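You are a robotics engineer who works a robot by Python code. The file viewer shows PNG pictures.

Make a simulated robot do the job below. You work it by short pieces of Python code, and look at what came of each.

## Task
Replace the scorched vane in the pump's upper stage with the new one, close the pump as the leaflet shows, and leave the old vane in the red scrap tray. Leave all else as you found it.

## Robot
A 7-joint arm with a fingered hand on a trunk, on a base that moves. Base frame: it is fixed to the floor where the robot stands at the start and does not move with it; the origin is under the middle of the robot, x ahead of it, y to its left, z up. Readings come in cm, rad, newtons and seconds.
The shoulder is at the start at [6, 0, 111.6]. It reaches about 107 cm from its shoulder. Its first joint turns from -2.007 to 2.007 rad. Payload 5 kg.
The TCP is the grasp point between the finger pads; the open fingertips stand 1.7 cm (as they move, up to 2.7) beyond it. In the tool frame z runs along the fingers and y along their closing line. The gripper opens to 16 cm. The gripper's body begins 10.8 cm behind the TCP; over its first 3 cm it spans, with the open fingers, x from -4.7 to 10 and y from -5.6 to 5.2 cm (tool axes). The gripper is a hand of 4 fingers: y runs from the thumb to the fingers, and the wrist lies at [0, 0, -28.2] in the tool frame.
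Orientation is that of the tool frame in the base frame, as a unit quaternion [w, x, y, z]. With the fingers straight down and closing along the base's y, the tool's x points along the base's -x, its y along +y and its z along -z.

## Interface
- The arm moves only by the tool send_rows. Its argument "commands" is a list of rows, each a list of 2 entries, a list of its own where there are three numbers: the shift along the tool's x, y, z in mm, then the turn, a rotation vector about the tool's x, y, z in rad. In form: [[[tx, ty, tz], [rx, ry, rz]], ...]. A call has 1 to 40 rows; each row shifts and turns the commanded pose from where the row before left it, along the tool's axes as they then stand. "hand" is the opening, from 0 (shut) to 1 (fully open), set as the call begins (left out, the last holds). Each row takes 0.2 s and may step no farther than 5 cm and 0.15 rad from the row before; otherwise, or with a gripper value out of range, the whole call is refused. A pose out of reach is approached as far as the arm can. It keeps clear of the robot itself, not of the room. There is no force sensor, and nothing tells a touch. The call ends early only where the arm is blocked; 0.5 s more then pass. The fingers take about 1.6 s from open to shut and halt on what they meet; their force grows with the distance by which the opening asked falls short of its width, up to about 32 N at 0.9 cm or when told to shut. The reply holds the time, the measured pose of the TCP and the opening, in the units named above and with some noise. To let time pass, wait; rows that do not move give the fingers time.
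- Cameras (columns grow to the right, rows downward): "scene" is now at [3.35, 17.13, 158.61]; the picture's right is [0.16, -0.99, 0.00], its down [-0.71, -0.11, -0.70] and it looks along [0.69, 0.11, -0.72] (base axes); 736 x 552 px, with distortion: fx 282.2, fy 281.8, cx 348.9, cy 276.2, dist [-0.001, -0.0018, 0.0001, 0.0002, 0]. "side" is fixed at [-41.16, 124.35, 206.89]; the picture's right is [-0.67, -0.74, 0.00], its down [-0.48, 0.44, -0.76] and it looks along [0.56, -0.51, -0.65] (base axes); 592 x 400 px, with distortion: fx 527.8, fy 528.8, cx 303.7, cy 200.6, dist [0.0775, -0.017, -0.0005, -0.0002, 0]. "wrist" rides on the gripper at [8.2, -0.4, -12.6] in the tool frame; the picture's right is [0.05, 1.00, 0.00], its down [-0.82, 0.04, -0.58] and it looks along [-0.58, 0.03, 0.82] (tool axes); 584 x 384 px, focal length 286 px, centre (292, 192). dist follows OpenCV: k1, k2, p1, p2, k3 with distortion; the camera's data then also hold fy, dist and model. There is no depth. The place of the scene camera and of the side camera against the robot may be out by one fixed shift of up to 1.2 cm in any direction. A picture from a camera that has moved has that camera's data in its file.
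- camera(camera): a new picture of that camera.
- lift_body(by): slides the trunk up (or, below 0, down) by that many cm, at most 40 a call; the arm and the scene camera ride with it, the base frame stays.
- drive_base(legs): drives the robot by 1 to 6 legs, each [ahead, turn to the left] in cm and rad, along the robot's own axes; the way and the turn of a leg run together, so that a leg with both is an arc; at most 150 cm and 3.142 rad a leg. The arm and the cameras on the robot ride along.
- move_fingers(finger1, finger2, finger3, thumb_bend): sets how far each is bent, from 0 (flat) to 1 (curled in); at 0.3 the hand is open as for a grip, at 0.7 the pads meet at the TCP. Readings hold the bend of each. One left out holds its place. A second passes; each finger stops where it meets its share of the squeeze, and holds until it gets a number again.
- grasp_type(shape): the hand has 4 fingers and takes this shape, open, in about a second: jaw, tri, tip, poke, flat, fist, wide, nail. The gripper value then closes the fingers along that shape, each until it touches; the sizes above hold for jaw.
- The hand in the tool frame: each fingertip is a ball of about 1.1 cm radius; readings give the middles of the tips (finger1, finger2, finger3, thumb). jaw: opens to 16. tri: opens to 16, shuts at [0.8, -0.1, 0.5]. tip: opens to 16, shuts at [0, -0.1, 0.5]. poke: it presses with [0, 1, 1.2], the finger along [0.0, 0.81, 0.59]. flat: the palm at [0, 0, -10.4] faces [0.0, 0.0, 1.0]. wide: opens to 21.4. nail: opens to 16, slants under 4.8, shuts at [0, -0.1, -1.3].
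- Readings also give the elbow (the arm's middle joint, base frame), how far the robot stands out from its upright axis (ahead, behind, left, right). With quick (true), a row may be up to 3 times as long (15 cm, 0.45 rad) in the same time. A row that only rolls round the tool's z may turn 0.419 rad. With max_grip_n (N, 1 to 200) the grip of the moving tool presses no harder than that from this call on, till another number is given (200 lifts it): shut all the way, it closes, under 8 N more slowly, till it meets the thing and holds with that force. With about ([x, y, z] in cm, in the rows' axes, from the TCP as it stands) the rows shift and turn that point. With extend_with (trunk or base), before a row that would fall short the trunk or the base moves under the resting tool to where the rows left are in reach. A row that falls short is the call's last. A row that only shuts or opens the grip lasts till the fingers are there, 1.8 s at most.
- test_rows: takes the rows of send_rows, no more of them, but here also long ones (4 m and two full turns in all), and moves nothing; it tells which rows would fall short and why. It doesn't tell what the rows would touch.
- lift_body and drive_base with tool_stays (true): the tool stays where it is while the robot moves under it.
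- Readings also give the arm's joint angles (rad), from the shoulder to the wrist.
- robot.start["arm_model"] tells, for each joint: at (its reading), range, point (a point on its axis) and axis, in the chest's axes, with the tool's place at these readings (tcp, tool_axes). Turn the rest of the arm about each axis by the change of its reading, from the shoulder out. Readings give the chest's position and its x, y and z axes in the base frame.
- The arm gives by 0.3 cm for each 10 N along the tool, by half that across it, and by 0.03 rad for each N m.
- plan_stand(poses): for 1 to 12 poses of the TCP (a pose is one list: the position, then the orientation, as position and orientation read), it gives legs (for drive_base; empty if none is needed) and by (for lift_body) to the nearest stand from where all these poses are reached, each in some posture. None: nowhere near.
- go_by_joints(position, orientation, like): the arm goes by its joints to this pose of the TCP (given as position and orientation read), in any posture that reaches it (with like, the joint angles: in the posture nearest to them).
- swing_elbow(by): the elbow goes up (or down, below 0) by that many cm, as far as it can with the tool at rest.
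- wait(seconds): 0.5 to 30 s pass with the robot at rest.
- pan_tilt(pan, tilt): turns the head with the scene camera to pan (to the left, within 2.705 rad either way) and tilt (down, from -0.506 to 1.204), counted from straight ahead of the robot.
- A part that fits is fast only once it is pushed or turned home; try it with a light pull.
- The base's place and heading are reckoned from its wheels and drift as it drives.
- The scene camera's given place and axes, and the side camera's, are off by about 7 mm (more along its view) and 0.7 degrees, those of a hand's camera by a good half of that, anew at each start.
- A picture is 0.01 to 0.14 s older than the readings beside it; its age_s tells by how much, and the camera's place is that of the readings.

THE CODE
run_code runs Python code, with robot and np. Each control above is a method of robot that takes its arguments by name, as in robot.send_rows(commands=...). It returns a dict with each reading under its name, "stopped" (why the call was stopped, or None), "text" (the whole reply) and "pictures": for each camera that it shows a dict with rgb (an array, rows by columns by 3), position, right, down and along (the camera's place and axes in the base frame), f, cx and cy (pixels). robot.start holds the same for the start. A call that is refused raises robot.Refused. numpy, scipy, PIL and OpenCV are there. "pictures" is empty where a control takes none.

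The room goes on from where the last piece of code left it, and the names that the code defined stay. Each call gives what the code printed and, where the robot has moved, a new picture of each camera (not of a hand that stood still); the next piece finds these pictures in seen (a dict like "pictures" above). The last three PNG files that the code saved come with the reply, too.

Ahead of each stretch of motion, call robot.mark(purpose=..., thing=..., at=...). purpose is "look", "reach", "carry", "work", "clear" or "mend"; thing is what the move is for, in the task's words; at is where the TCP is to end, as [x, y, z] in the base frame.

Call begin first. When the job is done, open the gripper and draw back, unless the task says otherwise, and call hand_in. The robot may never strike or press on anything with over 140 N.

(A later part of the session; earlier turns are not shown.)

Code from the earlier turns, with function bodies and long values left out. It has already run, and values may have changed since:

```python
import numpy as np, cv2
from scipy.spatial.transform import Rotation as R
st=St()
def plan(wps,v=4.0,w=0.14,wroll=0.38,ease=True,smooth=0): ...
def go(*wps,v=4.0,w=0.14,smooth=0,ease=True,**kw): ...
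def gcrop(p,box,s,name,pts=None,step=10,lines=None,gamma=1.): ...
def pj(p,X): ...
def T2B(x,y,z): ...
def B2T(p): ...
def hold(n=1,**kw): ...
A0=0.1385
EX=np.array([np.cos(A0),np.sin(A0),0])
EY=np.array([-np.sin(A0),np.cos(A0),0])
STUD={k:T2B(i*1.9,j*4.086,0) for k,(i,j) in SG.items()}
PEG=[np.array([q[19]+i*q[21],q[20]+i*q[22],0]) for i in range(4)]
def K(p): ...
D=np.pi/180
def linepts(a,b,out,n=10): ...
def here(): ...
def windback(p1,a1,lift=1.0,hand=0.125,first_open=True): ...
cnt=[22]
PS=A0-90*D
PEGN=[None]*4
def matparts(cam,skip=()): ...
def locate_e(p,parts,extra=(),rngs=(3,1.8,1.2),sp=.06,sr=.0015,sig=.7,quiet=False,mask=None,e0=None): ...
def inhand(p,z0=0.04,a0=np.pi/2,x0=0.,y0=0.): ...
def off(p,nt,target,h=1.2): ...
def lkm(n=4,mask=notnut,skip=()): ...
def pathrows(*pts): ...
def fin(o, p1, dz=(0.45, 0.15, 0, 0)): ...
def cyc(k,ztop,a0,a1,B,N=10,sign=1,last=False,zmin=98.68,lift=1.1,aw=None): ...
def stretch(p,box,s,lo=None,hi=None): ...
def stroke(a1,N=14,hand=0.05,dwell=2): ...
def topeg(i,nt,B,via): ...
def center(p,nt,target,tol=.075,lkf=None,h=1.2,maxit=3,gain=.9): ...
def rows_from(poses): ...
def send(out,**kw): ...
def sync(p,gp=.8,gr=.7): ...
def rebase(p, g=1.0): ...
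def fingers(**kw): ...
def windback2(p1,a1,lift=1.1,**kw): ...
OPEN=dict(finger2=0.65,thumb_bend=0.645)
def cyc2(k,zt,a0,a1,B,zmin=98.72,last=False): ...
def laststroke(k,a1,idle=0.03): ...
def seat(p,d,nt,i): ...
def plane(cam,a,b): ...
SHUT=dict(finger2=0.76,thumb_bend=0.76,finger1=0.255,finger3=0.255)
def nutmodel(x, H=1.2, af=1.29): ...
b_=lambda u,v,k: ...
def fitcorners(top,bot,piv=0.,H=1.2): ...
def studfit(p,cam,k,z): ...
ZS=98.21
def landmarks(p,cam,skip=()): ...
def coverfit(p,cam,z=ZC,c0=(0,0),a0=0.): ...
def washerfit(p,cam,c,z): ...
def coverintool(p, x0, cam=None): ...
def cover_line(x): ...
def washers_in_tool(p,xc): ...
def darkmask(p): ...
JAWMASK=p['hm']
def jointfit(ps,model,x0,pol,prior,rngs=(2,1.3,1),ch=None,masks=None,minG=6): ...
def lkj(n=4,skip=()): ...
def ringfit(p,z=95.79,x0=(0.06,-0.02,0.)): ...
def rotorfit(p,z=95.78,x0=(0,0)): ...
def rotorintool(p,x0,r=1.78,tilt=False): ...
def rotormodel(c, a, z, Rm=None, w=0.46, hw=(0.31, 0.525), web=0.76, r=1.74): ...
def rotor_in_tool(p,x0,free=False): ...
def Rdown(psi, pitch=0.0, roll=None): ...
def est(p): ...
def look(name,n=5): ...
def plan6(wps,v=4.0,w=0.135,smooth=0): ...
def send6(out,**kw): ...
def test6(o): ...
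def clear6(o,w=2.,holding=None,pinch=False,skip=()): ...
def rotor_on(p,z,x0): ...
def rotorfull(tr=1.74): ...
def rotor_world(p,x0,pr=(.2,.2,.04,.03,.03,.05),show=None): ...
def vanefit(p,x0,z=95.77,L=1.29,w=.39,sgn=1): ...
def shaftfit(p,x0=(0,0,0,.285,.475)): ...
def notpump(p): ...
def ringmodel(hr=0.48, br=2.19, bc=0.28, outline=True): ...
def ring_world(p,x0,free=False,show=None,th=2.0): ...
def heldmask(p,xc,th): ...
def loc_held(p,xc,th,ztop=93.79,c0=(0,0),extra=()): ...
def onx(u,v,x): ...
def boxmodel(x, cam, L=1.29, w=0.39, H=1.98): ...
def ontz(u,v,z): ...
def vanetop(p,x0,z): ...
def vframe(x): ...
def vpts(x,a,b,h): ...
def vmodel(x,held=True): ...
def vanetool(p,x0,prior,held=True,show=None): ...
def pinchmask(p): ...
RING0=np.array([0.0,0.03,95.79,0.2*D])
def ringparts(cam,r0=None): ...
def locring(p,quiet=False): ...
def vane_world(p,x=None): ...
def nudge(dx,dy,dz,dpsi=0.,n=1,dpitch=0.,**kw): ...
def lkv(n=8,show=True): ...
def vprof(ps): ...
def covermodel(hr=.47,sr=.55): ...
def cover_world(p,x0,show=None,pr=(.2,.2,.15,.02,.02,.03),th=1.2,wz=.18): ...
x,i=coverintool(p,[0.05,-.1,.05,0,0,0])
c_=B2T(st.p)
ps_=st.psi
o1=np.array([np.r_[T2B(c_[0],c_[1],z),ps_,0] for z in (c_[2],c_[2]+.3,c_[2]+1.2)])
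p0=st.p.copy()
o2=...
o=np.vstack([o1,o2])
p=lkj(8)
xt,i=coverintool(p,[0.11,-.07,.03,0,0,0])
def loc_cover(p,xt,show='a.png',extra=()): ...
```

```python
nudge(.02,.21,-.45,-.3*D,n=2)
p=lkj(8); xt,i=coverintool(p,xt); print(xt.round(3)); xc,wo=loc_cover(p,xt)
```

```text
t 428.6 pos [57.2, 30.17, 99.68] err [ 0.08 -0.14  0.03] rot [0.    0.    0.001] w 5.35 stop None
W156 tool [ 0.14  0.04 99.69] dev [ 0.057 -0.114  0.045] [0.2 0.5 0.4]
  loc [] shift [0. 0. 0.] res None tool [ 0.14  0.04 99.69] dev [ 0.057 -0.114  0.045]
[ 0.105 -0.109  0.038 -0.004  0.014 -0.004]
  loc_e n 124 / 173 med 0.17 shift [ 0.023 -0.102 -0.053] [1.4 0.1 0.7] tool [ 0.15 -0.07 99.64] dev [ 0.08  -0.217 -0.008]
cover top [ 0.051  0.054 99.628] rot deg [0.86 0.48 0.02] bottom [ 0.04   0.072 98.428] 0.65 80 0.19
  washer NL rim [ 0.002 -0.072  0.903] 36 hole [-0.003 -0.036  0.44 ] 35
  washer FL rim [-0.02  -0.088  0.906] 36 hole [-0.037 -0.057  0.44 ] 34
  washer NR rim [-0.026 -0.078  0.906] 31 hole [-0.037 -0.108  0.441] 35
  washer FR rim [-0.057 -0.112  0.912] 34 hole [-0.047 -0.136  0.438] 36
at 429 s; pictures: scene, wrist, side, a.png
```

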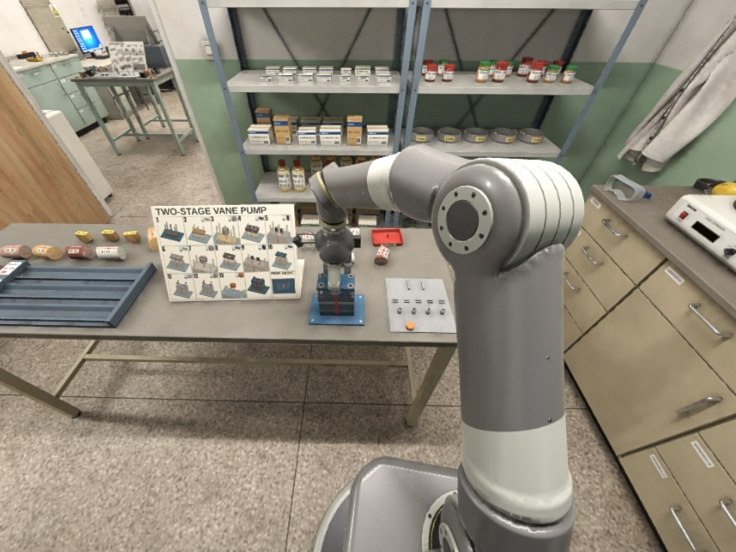

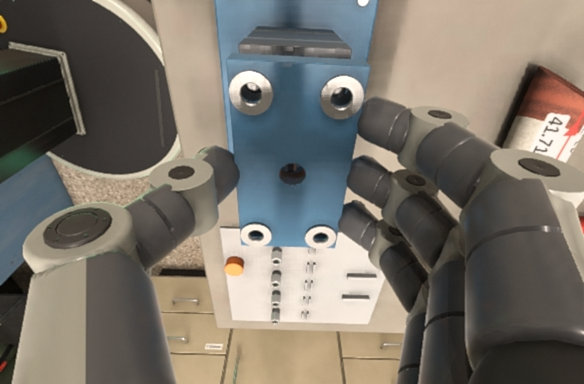

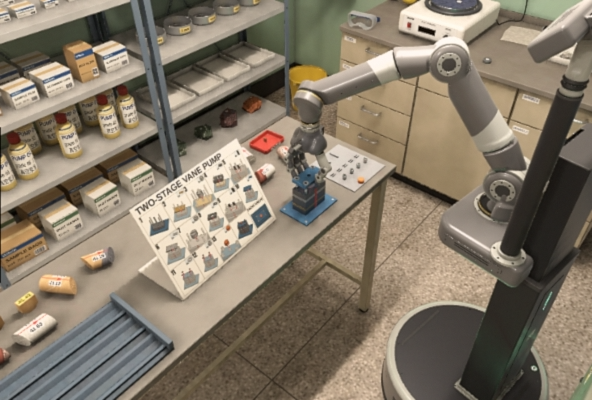

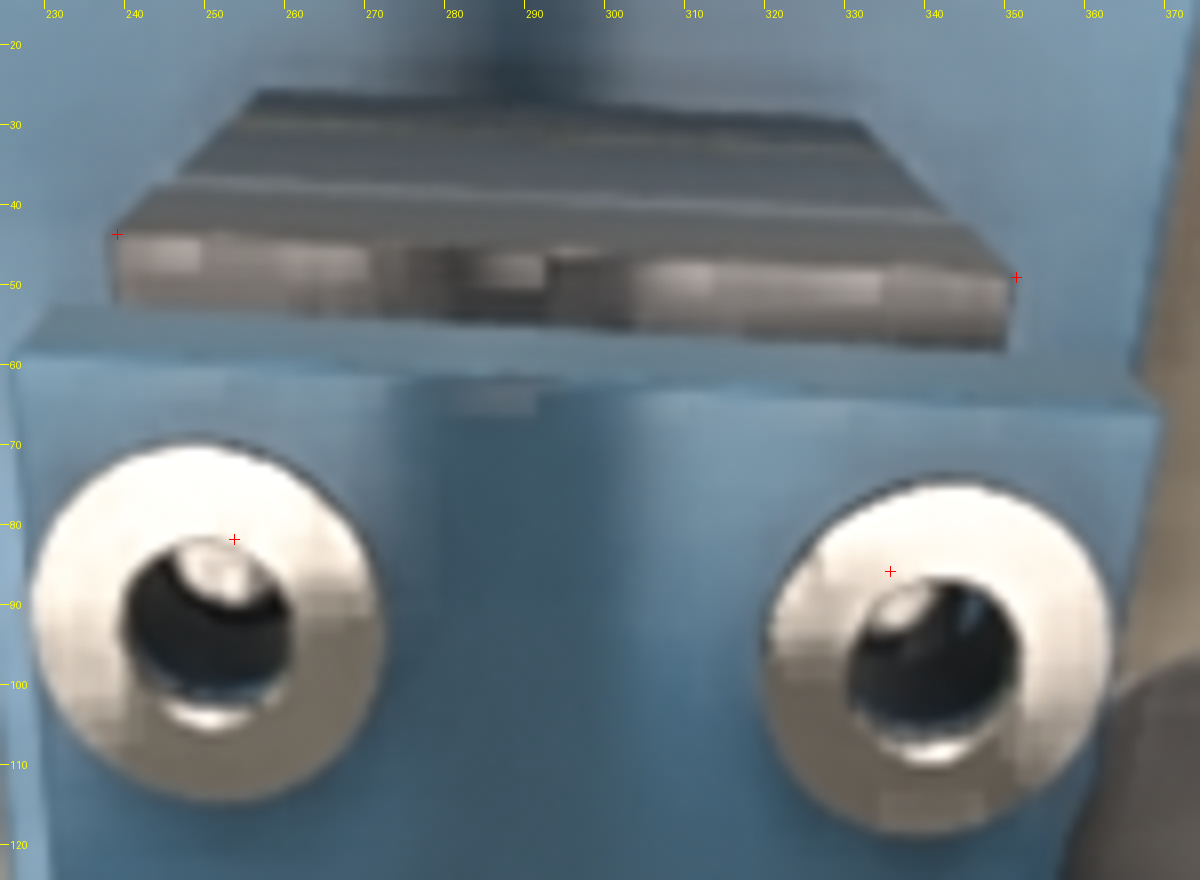

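```python
import inspect
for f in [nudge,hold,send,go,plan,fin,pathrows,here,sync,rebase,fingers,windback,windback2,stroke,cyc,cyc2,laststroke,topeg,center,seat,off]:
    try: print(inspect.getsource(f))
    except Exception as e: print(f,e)
print(st['p'],st['psi'],st['pitch'],B2T(st['p']))
```

```text
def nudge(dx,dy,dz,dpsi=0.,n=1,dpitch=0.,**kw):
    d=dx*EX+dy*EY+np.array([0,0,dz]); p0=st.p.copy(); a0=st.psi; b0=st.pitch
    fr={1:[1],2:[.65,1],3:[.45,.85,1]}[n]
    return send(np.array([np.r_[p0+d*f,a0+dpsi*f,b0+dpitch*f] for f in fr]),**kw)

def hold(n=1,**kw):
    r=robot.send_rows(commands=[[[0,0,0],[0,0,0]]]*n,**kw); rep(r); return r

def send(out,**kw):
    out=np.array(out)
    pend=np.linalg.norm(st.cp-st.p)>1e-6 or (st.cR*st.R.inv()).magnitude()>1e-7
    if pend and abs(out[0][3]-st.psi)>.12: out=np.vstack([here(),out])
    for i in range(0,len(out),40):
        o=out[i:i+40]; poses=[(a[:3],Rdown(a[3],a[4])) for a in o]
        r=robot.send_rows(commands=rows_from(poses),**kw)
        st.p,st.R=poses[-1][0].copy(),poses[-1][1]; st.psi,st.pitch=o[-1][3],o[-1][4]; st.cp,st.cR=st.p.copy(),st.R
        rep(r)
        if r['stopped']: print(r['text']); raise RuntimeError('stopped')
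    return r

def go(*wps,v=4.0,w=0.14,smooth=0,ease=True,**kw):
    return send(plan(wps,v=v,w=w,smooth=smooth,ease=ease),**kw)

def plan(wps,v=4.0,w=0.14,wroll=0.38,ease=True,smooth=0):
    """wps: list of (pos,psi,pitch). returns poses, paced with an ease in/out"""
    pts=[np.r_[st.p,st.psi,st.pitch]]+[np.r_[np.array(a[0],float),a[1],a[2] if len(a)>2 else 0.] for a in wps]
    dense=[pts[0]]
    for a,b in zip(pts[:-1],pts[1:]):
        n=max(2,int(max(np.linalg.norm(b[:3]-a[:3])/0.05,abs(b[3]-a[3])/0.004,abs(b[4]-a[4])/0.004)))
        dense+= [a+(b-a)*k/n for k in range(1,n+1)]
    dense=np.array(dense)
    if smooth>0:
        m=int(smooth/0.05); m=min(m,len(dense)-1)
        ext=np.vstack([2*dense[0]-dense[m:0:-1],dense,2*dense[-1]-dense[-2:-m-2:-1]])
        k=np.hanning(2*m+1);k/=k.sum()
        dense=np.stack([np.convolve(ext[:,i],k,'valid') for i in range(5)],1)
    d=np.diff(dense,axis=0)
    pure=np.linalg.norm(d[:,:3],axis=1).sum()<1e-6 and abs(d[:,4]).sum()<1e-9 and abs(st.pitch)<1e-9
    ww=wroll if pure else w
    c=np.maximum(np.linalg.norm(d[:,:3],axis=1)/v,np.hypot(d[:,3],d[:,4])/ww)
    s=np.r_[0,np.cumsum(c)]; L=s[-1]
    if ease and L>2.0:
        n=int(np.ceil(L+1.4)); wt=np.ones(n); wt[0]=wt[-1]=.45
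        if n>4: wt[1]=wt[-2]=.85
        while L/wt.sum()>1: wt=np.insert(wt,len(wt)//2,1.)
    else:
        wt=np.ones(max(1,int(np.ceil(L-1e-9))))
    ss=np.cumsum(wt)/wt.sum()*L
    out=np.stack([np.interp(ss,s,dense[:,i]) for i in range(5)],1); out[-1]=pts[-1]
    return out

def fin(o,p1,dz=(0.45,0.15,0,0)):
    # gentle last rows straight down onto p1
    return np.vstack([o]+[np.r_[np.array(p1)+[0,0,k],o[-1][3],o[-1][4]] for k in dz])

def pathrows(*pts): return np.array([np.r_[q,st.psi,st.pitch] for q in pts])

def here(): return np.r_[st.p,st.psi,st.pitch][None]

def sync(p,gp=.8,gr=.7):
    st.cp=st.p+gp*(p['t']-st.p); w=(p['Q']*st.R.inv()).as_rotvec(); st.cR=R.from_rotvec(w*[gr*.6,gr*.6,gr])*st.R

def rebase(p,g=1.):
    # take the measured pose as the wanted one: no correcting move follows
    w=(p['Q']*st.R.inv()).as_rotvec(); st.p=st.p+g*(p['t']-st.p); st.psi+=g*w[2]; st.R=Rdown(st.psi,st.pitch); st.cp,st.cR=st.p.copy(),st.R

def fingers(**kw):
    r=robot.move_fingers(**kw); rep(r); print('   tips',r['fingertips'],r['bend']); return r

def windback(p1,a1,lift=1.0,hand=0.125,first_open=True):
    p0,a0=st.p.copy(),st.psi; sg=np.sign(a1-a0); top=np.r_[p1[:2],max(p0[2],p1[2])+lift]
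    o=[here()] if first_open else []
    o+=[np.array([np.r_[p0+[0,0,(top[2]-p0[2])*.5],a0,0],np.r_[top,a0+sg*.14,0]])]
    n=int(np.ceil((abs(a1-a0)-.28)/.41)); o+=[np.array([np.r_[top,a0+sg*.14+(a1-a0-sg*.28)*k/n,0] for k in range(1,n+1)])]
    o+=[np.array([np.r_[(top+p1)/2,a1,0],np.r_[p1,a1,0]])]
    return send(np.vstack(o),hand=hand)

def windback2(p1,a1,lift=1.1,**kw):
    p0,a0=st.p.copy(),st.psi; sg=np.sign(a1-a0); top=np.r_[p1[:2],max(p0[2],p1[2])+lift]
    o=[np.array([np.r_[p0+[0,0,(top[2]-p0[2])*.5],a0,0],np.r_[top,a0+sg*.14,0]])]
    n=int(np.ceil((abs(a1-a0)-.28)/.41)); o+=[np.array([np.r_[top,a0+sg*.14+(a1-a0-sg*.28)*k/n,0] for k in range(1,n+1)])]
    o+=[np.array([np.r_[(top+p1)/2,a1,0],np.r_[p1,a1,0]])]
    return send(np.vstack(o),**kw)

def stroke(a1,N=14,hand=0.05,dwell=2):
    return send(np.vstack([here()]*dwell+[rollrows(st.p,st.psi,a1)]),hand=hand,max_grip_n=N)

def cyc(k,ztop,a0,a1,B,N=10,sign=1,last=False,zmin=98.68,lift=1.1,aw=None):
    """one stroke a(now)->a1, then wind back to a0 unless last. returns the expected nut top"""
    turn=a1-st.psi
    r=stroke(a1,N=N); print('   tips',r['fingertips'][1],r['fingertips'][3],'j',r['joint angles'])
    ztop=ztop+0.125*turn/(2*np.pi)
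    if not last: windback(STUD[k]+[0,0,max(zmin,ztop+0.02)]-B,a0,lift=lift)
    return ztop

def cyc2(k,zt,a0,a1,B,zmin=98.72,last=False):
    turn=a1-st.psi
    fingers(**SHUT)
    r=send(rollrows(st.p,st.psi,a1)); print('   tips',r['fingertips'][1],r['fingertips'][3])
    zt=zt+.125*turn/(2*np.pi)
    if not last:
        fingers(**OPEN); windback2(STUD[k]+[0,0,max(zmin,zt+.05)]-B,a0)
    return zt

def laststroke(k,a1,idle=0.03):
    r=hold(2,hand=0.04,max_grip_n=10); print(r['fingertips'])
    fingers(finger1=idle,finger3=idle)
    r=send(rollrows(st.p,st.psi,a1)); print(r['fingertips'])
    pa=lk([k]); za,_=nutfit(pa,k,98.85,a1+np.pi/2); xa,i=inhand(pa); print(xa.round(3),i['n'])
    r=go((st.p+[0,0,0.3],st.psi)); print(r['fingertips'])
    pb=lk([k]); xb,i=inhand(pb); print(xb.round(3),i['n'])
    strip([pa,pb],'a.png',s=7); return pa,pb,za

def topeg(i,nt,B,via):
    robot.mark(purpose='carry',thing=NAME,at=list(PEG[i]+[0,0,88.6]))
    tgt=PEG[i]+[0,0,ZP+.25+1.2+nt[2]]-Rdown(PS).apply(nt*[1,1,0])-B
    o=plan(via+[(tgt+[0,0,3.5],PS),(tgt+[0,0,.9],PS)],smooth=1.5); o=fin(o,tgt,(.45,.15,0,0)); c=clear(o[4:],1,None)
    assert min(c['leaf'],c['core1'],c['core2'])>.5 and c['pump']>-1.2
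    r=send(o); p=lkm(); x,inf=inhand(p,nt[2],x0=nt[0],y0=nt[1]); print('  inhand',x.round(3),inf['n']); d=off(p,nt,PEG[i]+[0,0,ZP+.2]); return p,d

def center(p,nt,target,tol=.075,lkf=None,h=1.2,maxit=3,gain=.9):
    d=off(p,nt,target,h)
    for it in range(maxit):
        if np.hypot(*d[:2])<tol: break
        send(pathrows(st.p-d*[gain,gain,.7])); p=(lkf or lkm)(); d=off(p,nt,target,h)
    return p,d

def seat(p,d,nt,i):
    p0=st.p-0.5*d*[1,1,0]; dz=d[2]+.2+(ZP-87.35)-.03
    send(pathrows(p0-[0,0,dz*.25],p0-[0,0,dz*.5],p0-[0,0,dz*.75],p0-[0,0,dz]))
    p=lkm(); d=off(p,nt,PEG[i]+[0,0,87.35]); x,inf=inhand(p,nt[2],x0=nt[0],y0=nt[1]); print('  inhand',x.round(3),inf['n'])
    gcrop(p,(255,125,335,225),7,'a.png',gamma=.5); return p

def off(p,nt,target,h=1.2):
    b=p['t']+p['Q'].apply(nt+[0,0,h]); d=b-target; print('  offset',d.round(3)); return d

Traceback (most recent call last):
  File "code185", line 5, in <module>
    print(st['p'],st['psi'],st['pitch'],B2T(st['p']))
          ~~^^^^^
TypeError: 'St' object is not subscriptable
at 429 s; pictures: none, as the robot has not moved
```

```python
print(B2T(st.p),(st.psi-PS)/D,xt)
p=lkj(8); xt,i=coverintool(p,xt); print(xt); loc_cover(p,xt)
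```

```text
[ 0.1   0.16 99.65] -0.29999999999999405 [ 0.10450876 -0.10853647  0.03829074 -0.00443708  0.0140546  -0.00380977]
W157 tool [ 0.14  0.04 99.69] dev [ 0.057 -0.114  0.045] [0.2 0.5 0.4]
  loc [] shift [0. 0. 0.] res None tool [ 0.14  0.04 99.69] dev [ 0.057 -0.114  0.045]
[ 0.10483569 -0.10885587  0.03746013 -0.00490287  0.01415224 -0.00376007]
  loc_e n 125 / 173 med 0.18 shift [ 0.022 -0.102 -0.053] [1.4 0.  0.7] tool [ 0.15 -0.07 99.64] dev [ 0.079 -0.217 -0.008]
cover top [ 0.049  0.054 99.628] rot deg [0.86 0.45 0.03] bottom [ 0.04   0.072 98.428] 0.65 79 0.2
  washer NL rim [ 0.002 -0.072  0.903] 36 hole [-0.002 -0.037  0.44 ] 35
  washer FL rim [-0.019 -0.088  0.906] 36 hole [-0.036 -0.057  0.44 ] 34
  washer NR rim [-0.027 -0.079  0.906] 31 hole [-0.037 -0.109  0.441] 35
  washer FR rim [-0.057 -0.111  0.912] 34 hole [-0.047 -0.135  0.438] 36
at 429 s; pictures: a.png
```

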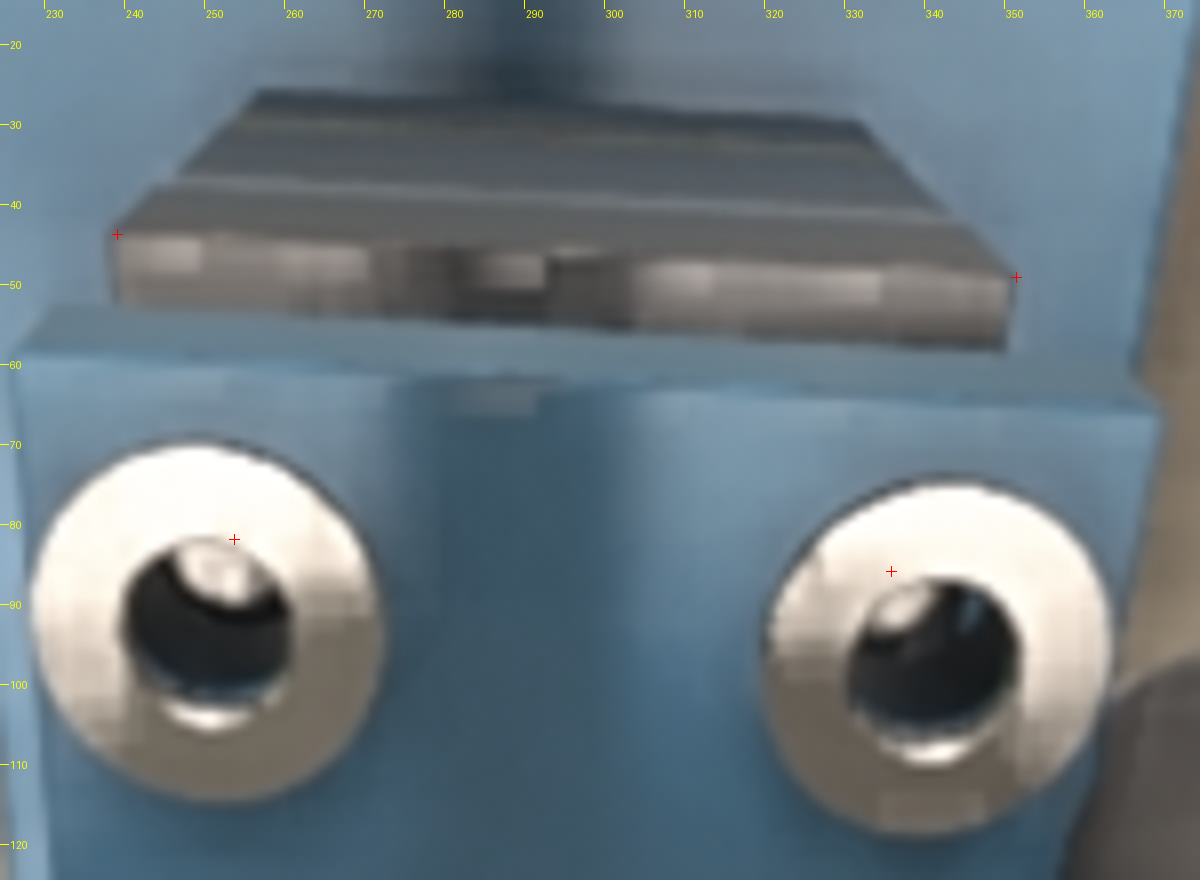

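```python
robot.mark(purpose='carry',thing='pump cover',at=list(T2B(0.1,-0.05,97.0)))
p0=st.p.copy()
send(pathrows(*[p0-[0,0,k] for k in(.25,.5,.8,1.1)]))
p=lkj(8); xt,i=coverintool(p,xt); print(xt); x,out=loc_cover(p,xt,show=None)
gcrop(p,(205,20,395,290),4.5,'a.png',step=10)
```

```text
t 429.8 pos [57.26, 30.0, 98.57] err [ 0.14 -0.31  0.02] rot [0.003 0.    0.001] w 5.35 stop None
W158 tool [ 0.14 -0.09 98.44] dev [ 0.071 -0.243 -0.11 ] [1.9 0.9 0.4]
  loc [] shift [0. 0. 0.] res None tool [ 0.14 -0.09 98.44] dev [ 0.071 -0.243 -0.11 ]
[ 0.10369908 -0.11917098  0.03288572 -0.00521715  0.01662665 -0.00484125]
  loc_e n 120 / 179 med 0.21 shift [ 0.042 -0.017  0.037] [-1.  -0.3  0.6] tool [ 0.18 -0.11 98.48] dev [ 0.113 -0.26  -0.073]
cover top [ 0.064  0.009 98.46 ] rot deg [0.96 0.16 0.07] bottom [ 0.061  0.029 97.26 ] 0.66 79 0.17
  washer NL rim [-0.011 -0.09   0.904] 36 hole [-0.015 -0.058  0.445] 36
  washer FL rim [-0.029 -0.088  0.905] 36 hole [-0.04  -0.049  0.443] 32
  washer NR rim [-0.02  -0.1    0.908] 31 hole [-0.029 -0.123  0.436] 31
  washer FR rim [-0.046 -0.108  0.915] 35 hole [-0.042 -0.127  0.435] 31
at 430 s; pictures: scene, wrist, side, a.png
```

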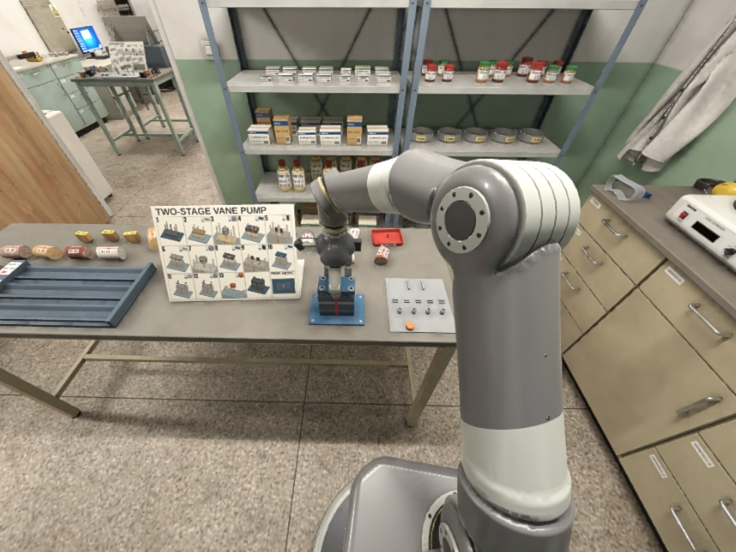

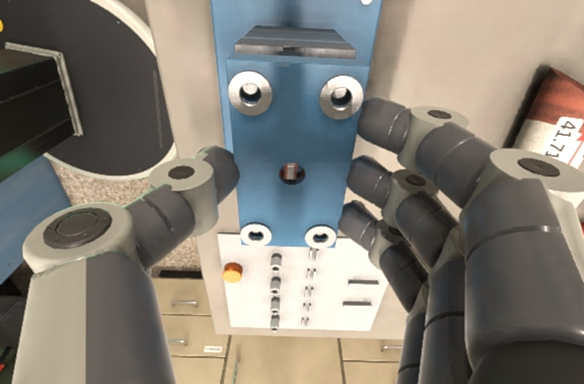

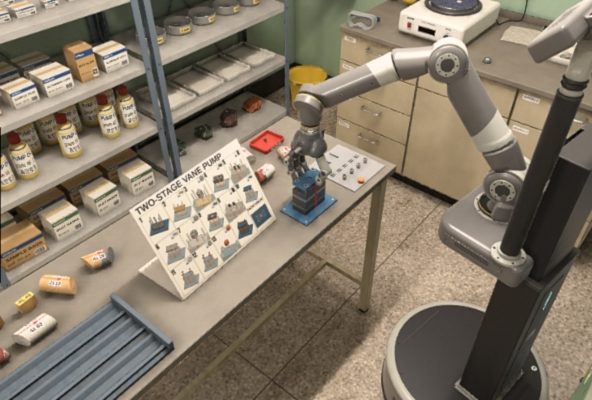

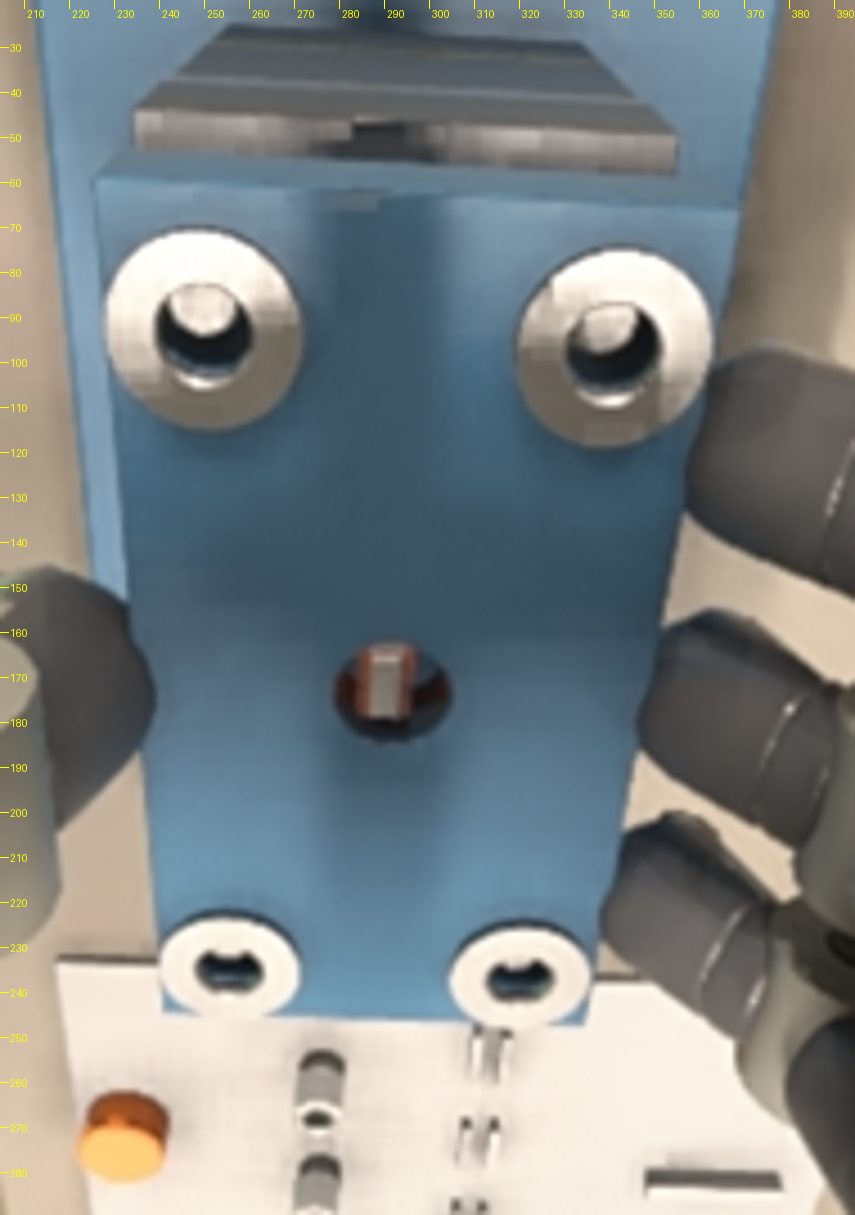

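```python
p0=st.p.copy()+0.06*EY-0.02*EX
send(pathrows(*[p0-[0,0,k] for k in(.08,.25,.45,.7)]))
p=lkj(8); xt,i=coverintool(p,xt); print(xt); x,out=loc_cover(p,xt,show=None)
gcrop(p,(205,20,395,290),4.5,'a.png',step=10)
```

```text
t 430.8 pos [57.22, 30.05, 97.89] err [ 0.12 -0.31  0.04] rot [0.003 0.    0.001] w 5.36 stop None
W159 tool [ 0.13 -0.1  97.86] dev [ 0.098 -0.313  0.009] [1.3 1.4 1.1]
  loc ['sNL', 'sFL', 'sNR', 'sFR'] shift [ 0.008 -0.051  0.047] res 0.5 tool [ 0.13 -0.16 97.91] dev [ 0.106 -0.365  0.056]
[ 0.10721261 -0.11712049  0.0326007   0.0109585   0.01426095 -0.00158856]
  loc_e n 114 / 155 med 0.2 shift [-0.009 -0.016  0.021] [-0.4  0.1 -0.3] tool [ 0.12 -0.12 97.88] dev [ 0.09  -0.329  0.03 ]
cover top [ 0.004 -0.002 97.863] rot deg [ 0.98  0.68 -0.18] bottom [-0.01   0.018 96.663] 0.67 86 0.14
  washer NL rim [-0.049  0.006  0.901] 36 hole [-0.048  0.036  0.435] 34
  washer FL rim [-0.075  0.019  0.905] 36 hole [-0.068  0.045  0.44 ] 36
  washer NR rim [-0.027 -0.024  0.911] 34 hole [-0.034 -0.061  0.465] 35
  washer FR rim [-0.034 -0.025  0.915] 36 hole [-0.018 -0.065  0.469] 36
at 431 s; pictures: scene, wrist, side, a.png
```

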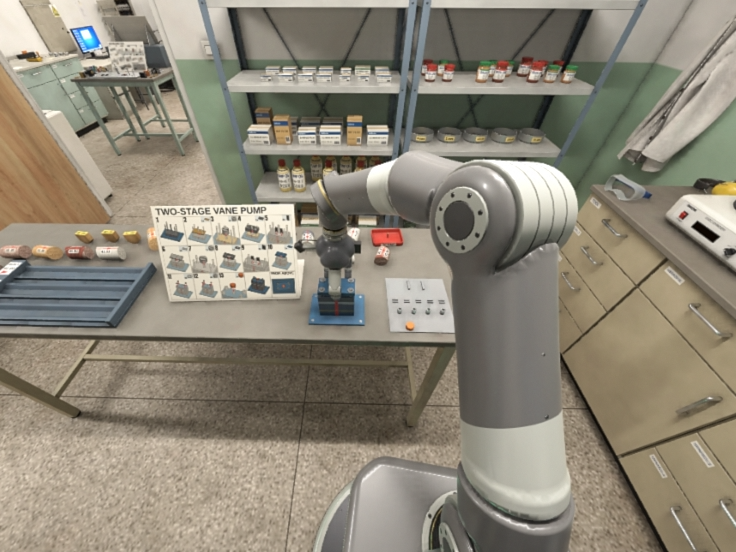

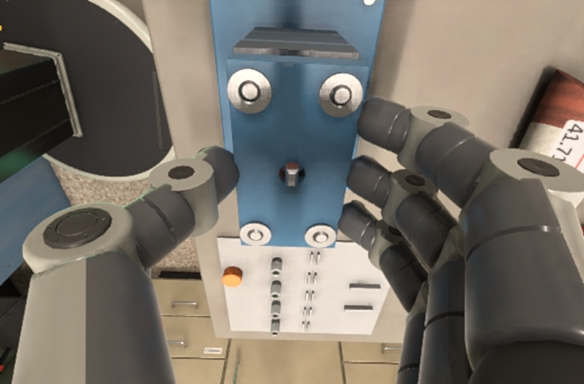

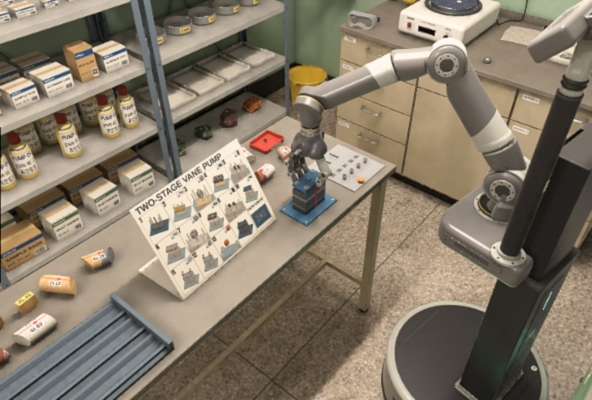

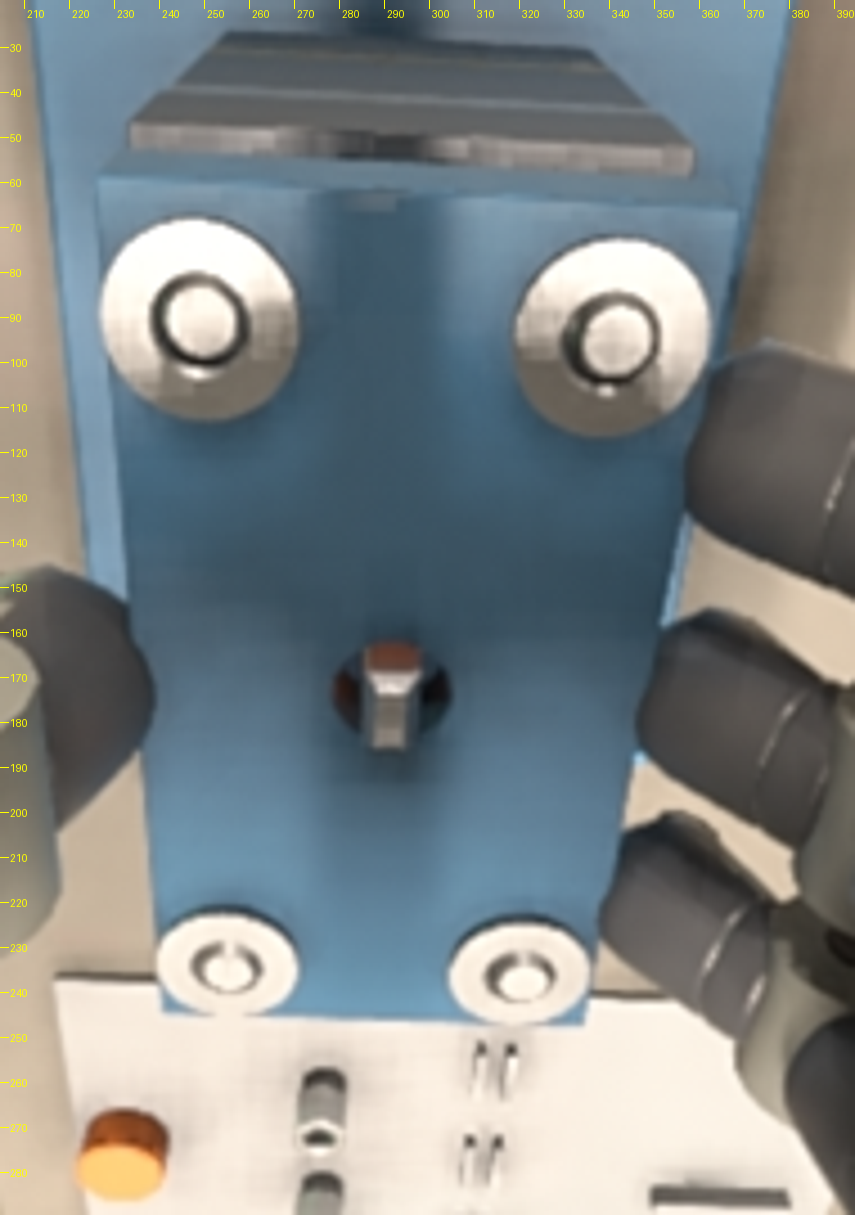

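```python
p0=st.p.copy()+0.02*EX
send(pathrows(*[p0-[0,0,k] for k in(.25,.55,.8,.95,1.0)]))
p=lkj(8); xt,i=coverintool(p,xt); print(xt); x,out=loc_cover(p,xt,show=None)
gcrop(p,(205,20,395,290),4.5,'a.png',step=10)
```

```text
t 432.0 pos [57.23, 30.19, 96.99] err [ 0.11 -0.18  0.14] rot [ 0.002 -0.001  0.001] w 5.36 stop None
W160 tool [ 0.2  -0.01 96.97] dev [ 0.135 -0.213  0.116] [1.3 0.1 0.6]
  loc ['sNL', 'sFL', 'sNR', 'sFR'] shift [-0.007  0.007  0.079] res 0.7 tool [ 0.2  -0.   97.04] dev [ 0.127 -0.206  0.195]
[ 0.09962069 -0.12527162  0.01583396  0.00322577  0.00676425 -0.00361579]
  loc_e n 113 / 157 med 0.22 shift [-0.002  0.011  0.024] [-0.5 -0.3  0.2] tool [ 0.2   0.   96.99] dev [ 0.132 -0.202  0.14 ]
cover top [ 0.078  0.113 96.986] rot deg [ 0.5   0.39 -0.02] bottom [ 0.07   0.123 95.786] 0.66 80 0.15
  washer NL rim [-0.057 -0.027  0.904] 36 hole [-0.064 -0.043  0.462] 24
  washer FL rim [-0.062 -0.02   0.905] 35 hole [-0.073 -0.035  0.467] 22
  washer NR rim [-0.027 -0.064  0.911] 30 hole [-0.043 -0.079  0.462] 31
  washer FR rim [-0.037 -0.074  0.913] 31 hole [-0.038 -0.084  0.456] 29
at 432 s; pictures: scene, wrist, side, a.png
```

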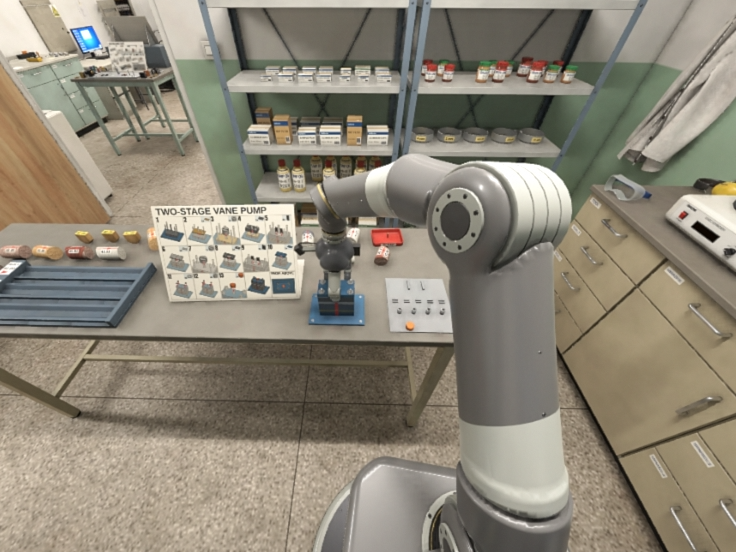

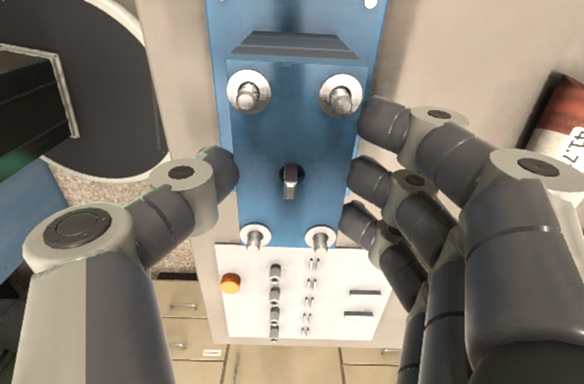

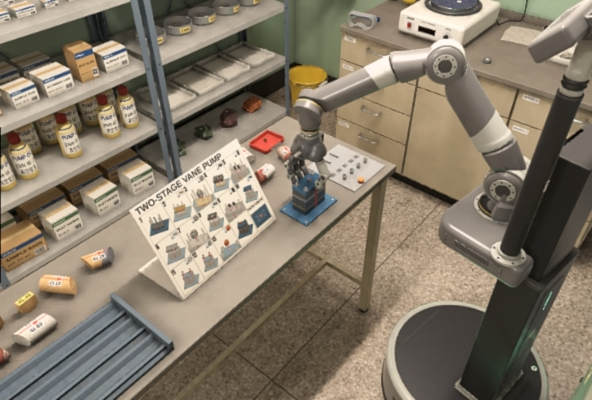

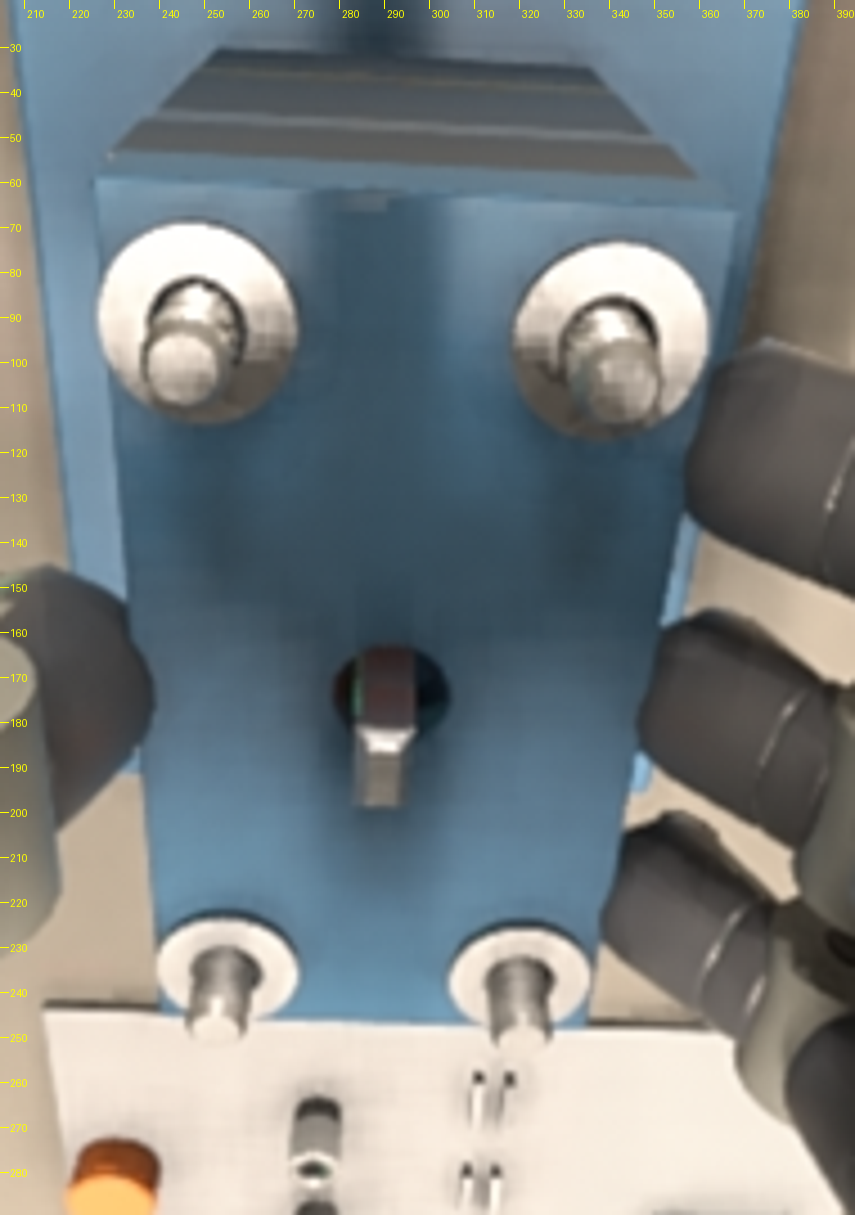

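```python
nudge(-.06,-.09,0.0,n=1)
p=lkj(8); xt,i=coverintool(p,xt); print(xt); x,out=loc_cover(p,xt,show=None)
print(PEGN, PEG, OPEN, SHUT)
```

```text
t 432.5 pos [57.23, 30.01, 97.03] err [ 0.16 -0.26  0.18] rot [ 0.002 -0.001  0.001] w 5.36 stop None
W161 tool [ 0.09 -0.08 96.99] dev [ 0.073 -0.198  0.136] [ 0.5 -0.5  1.2]
  loc ['sNL', 'sFL', 'sNR', 'sFR'] shift [0.054 0.044 0.054] res 0.6 tool [ 0.14 -0.04 97.04] dev [ 0.127 -0.154  0.19 ]
[ 0.11206343 -0.11691308  0.0160861   0.00078279  0.00663984 -0.00372328]
  loc_e n 117 / 156 med 0.22 shift [0.048 0.036 0.002] [ 0.1 -0.6  1. ] tool [ 0.14 -0.05 96.99] dev [ 0.122 -0.162  0.138]
cover top [ 0.023  0.074 96.995] rot deg [0.59 0.08 0.07] bottom [ 0.021  0.086 95.795] 0.67 77 0.16
  washer NL rim [-0.054 -0.022  0.904] 36 hole [-0.048 -0.033  0.465] 22
  washer FL rim [-0.064 -0.014  0.902] 33 hole [-0.064 -0.024  0.466] 23
  washer NR rim [-0.029 -0.057  0.911] 30 hole [-0.034 -0.066  0.46 ] 26
  washer FR rim [-0.04  -0.054  0.912] 30 hole [-0.036 -0.063  0.459] 32
[{'d': array([0., 0., 0.]), 'a': 0.13850000000000007}, {'d': array([0., 0., 0.]), 'a': 0.13850000000000007}, {'d': array([0., 0., 0.]), 'a': 0.13850000000000007}, {'d': array([0., 0., 0.]), 'a': 0.13850000000000007}] [array([58.72394129, 10.84492906,  0.        ]), array([59.33909132,  6.47997958,  0.        ]), array([59.95424135,  2.11503011,  0.        ]), array([60.56939138, -2.24991936,  0.        ])] {'finger2': 0.65, 'thumb_bend': 0.645} {'finger2': 0.76, 'thumb_bend': 0.76, 'finger1': 0.255, 'finger3': 0.255}
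at 432 s; pictures: scene, wrist, side
```

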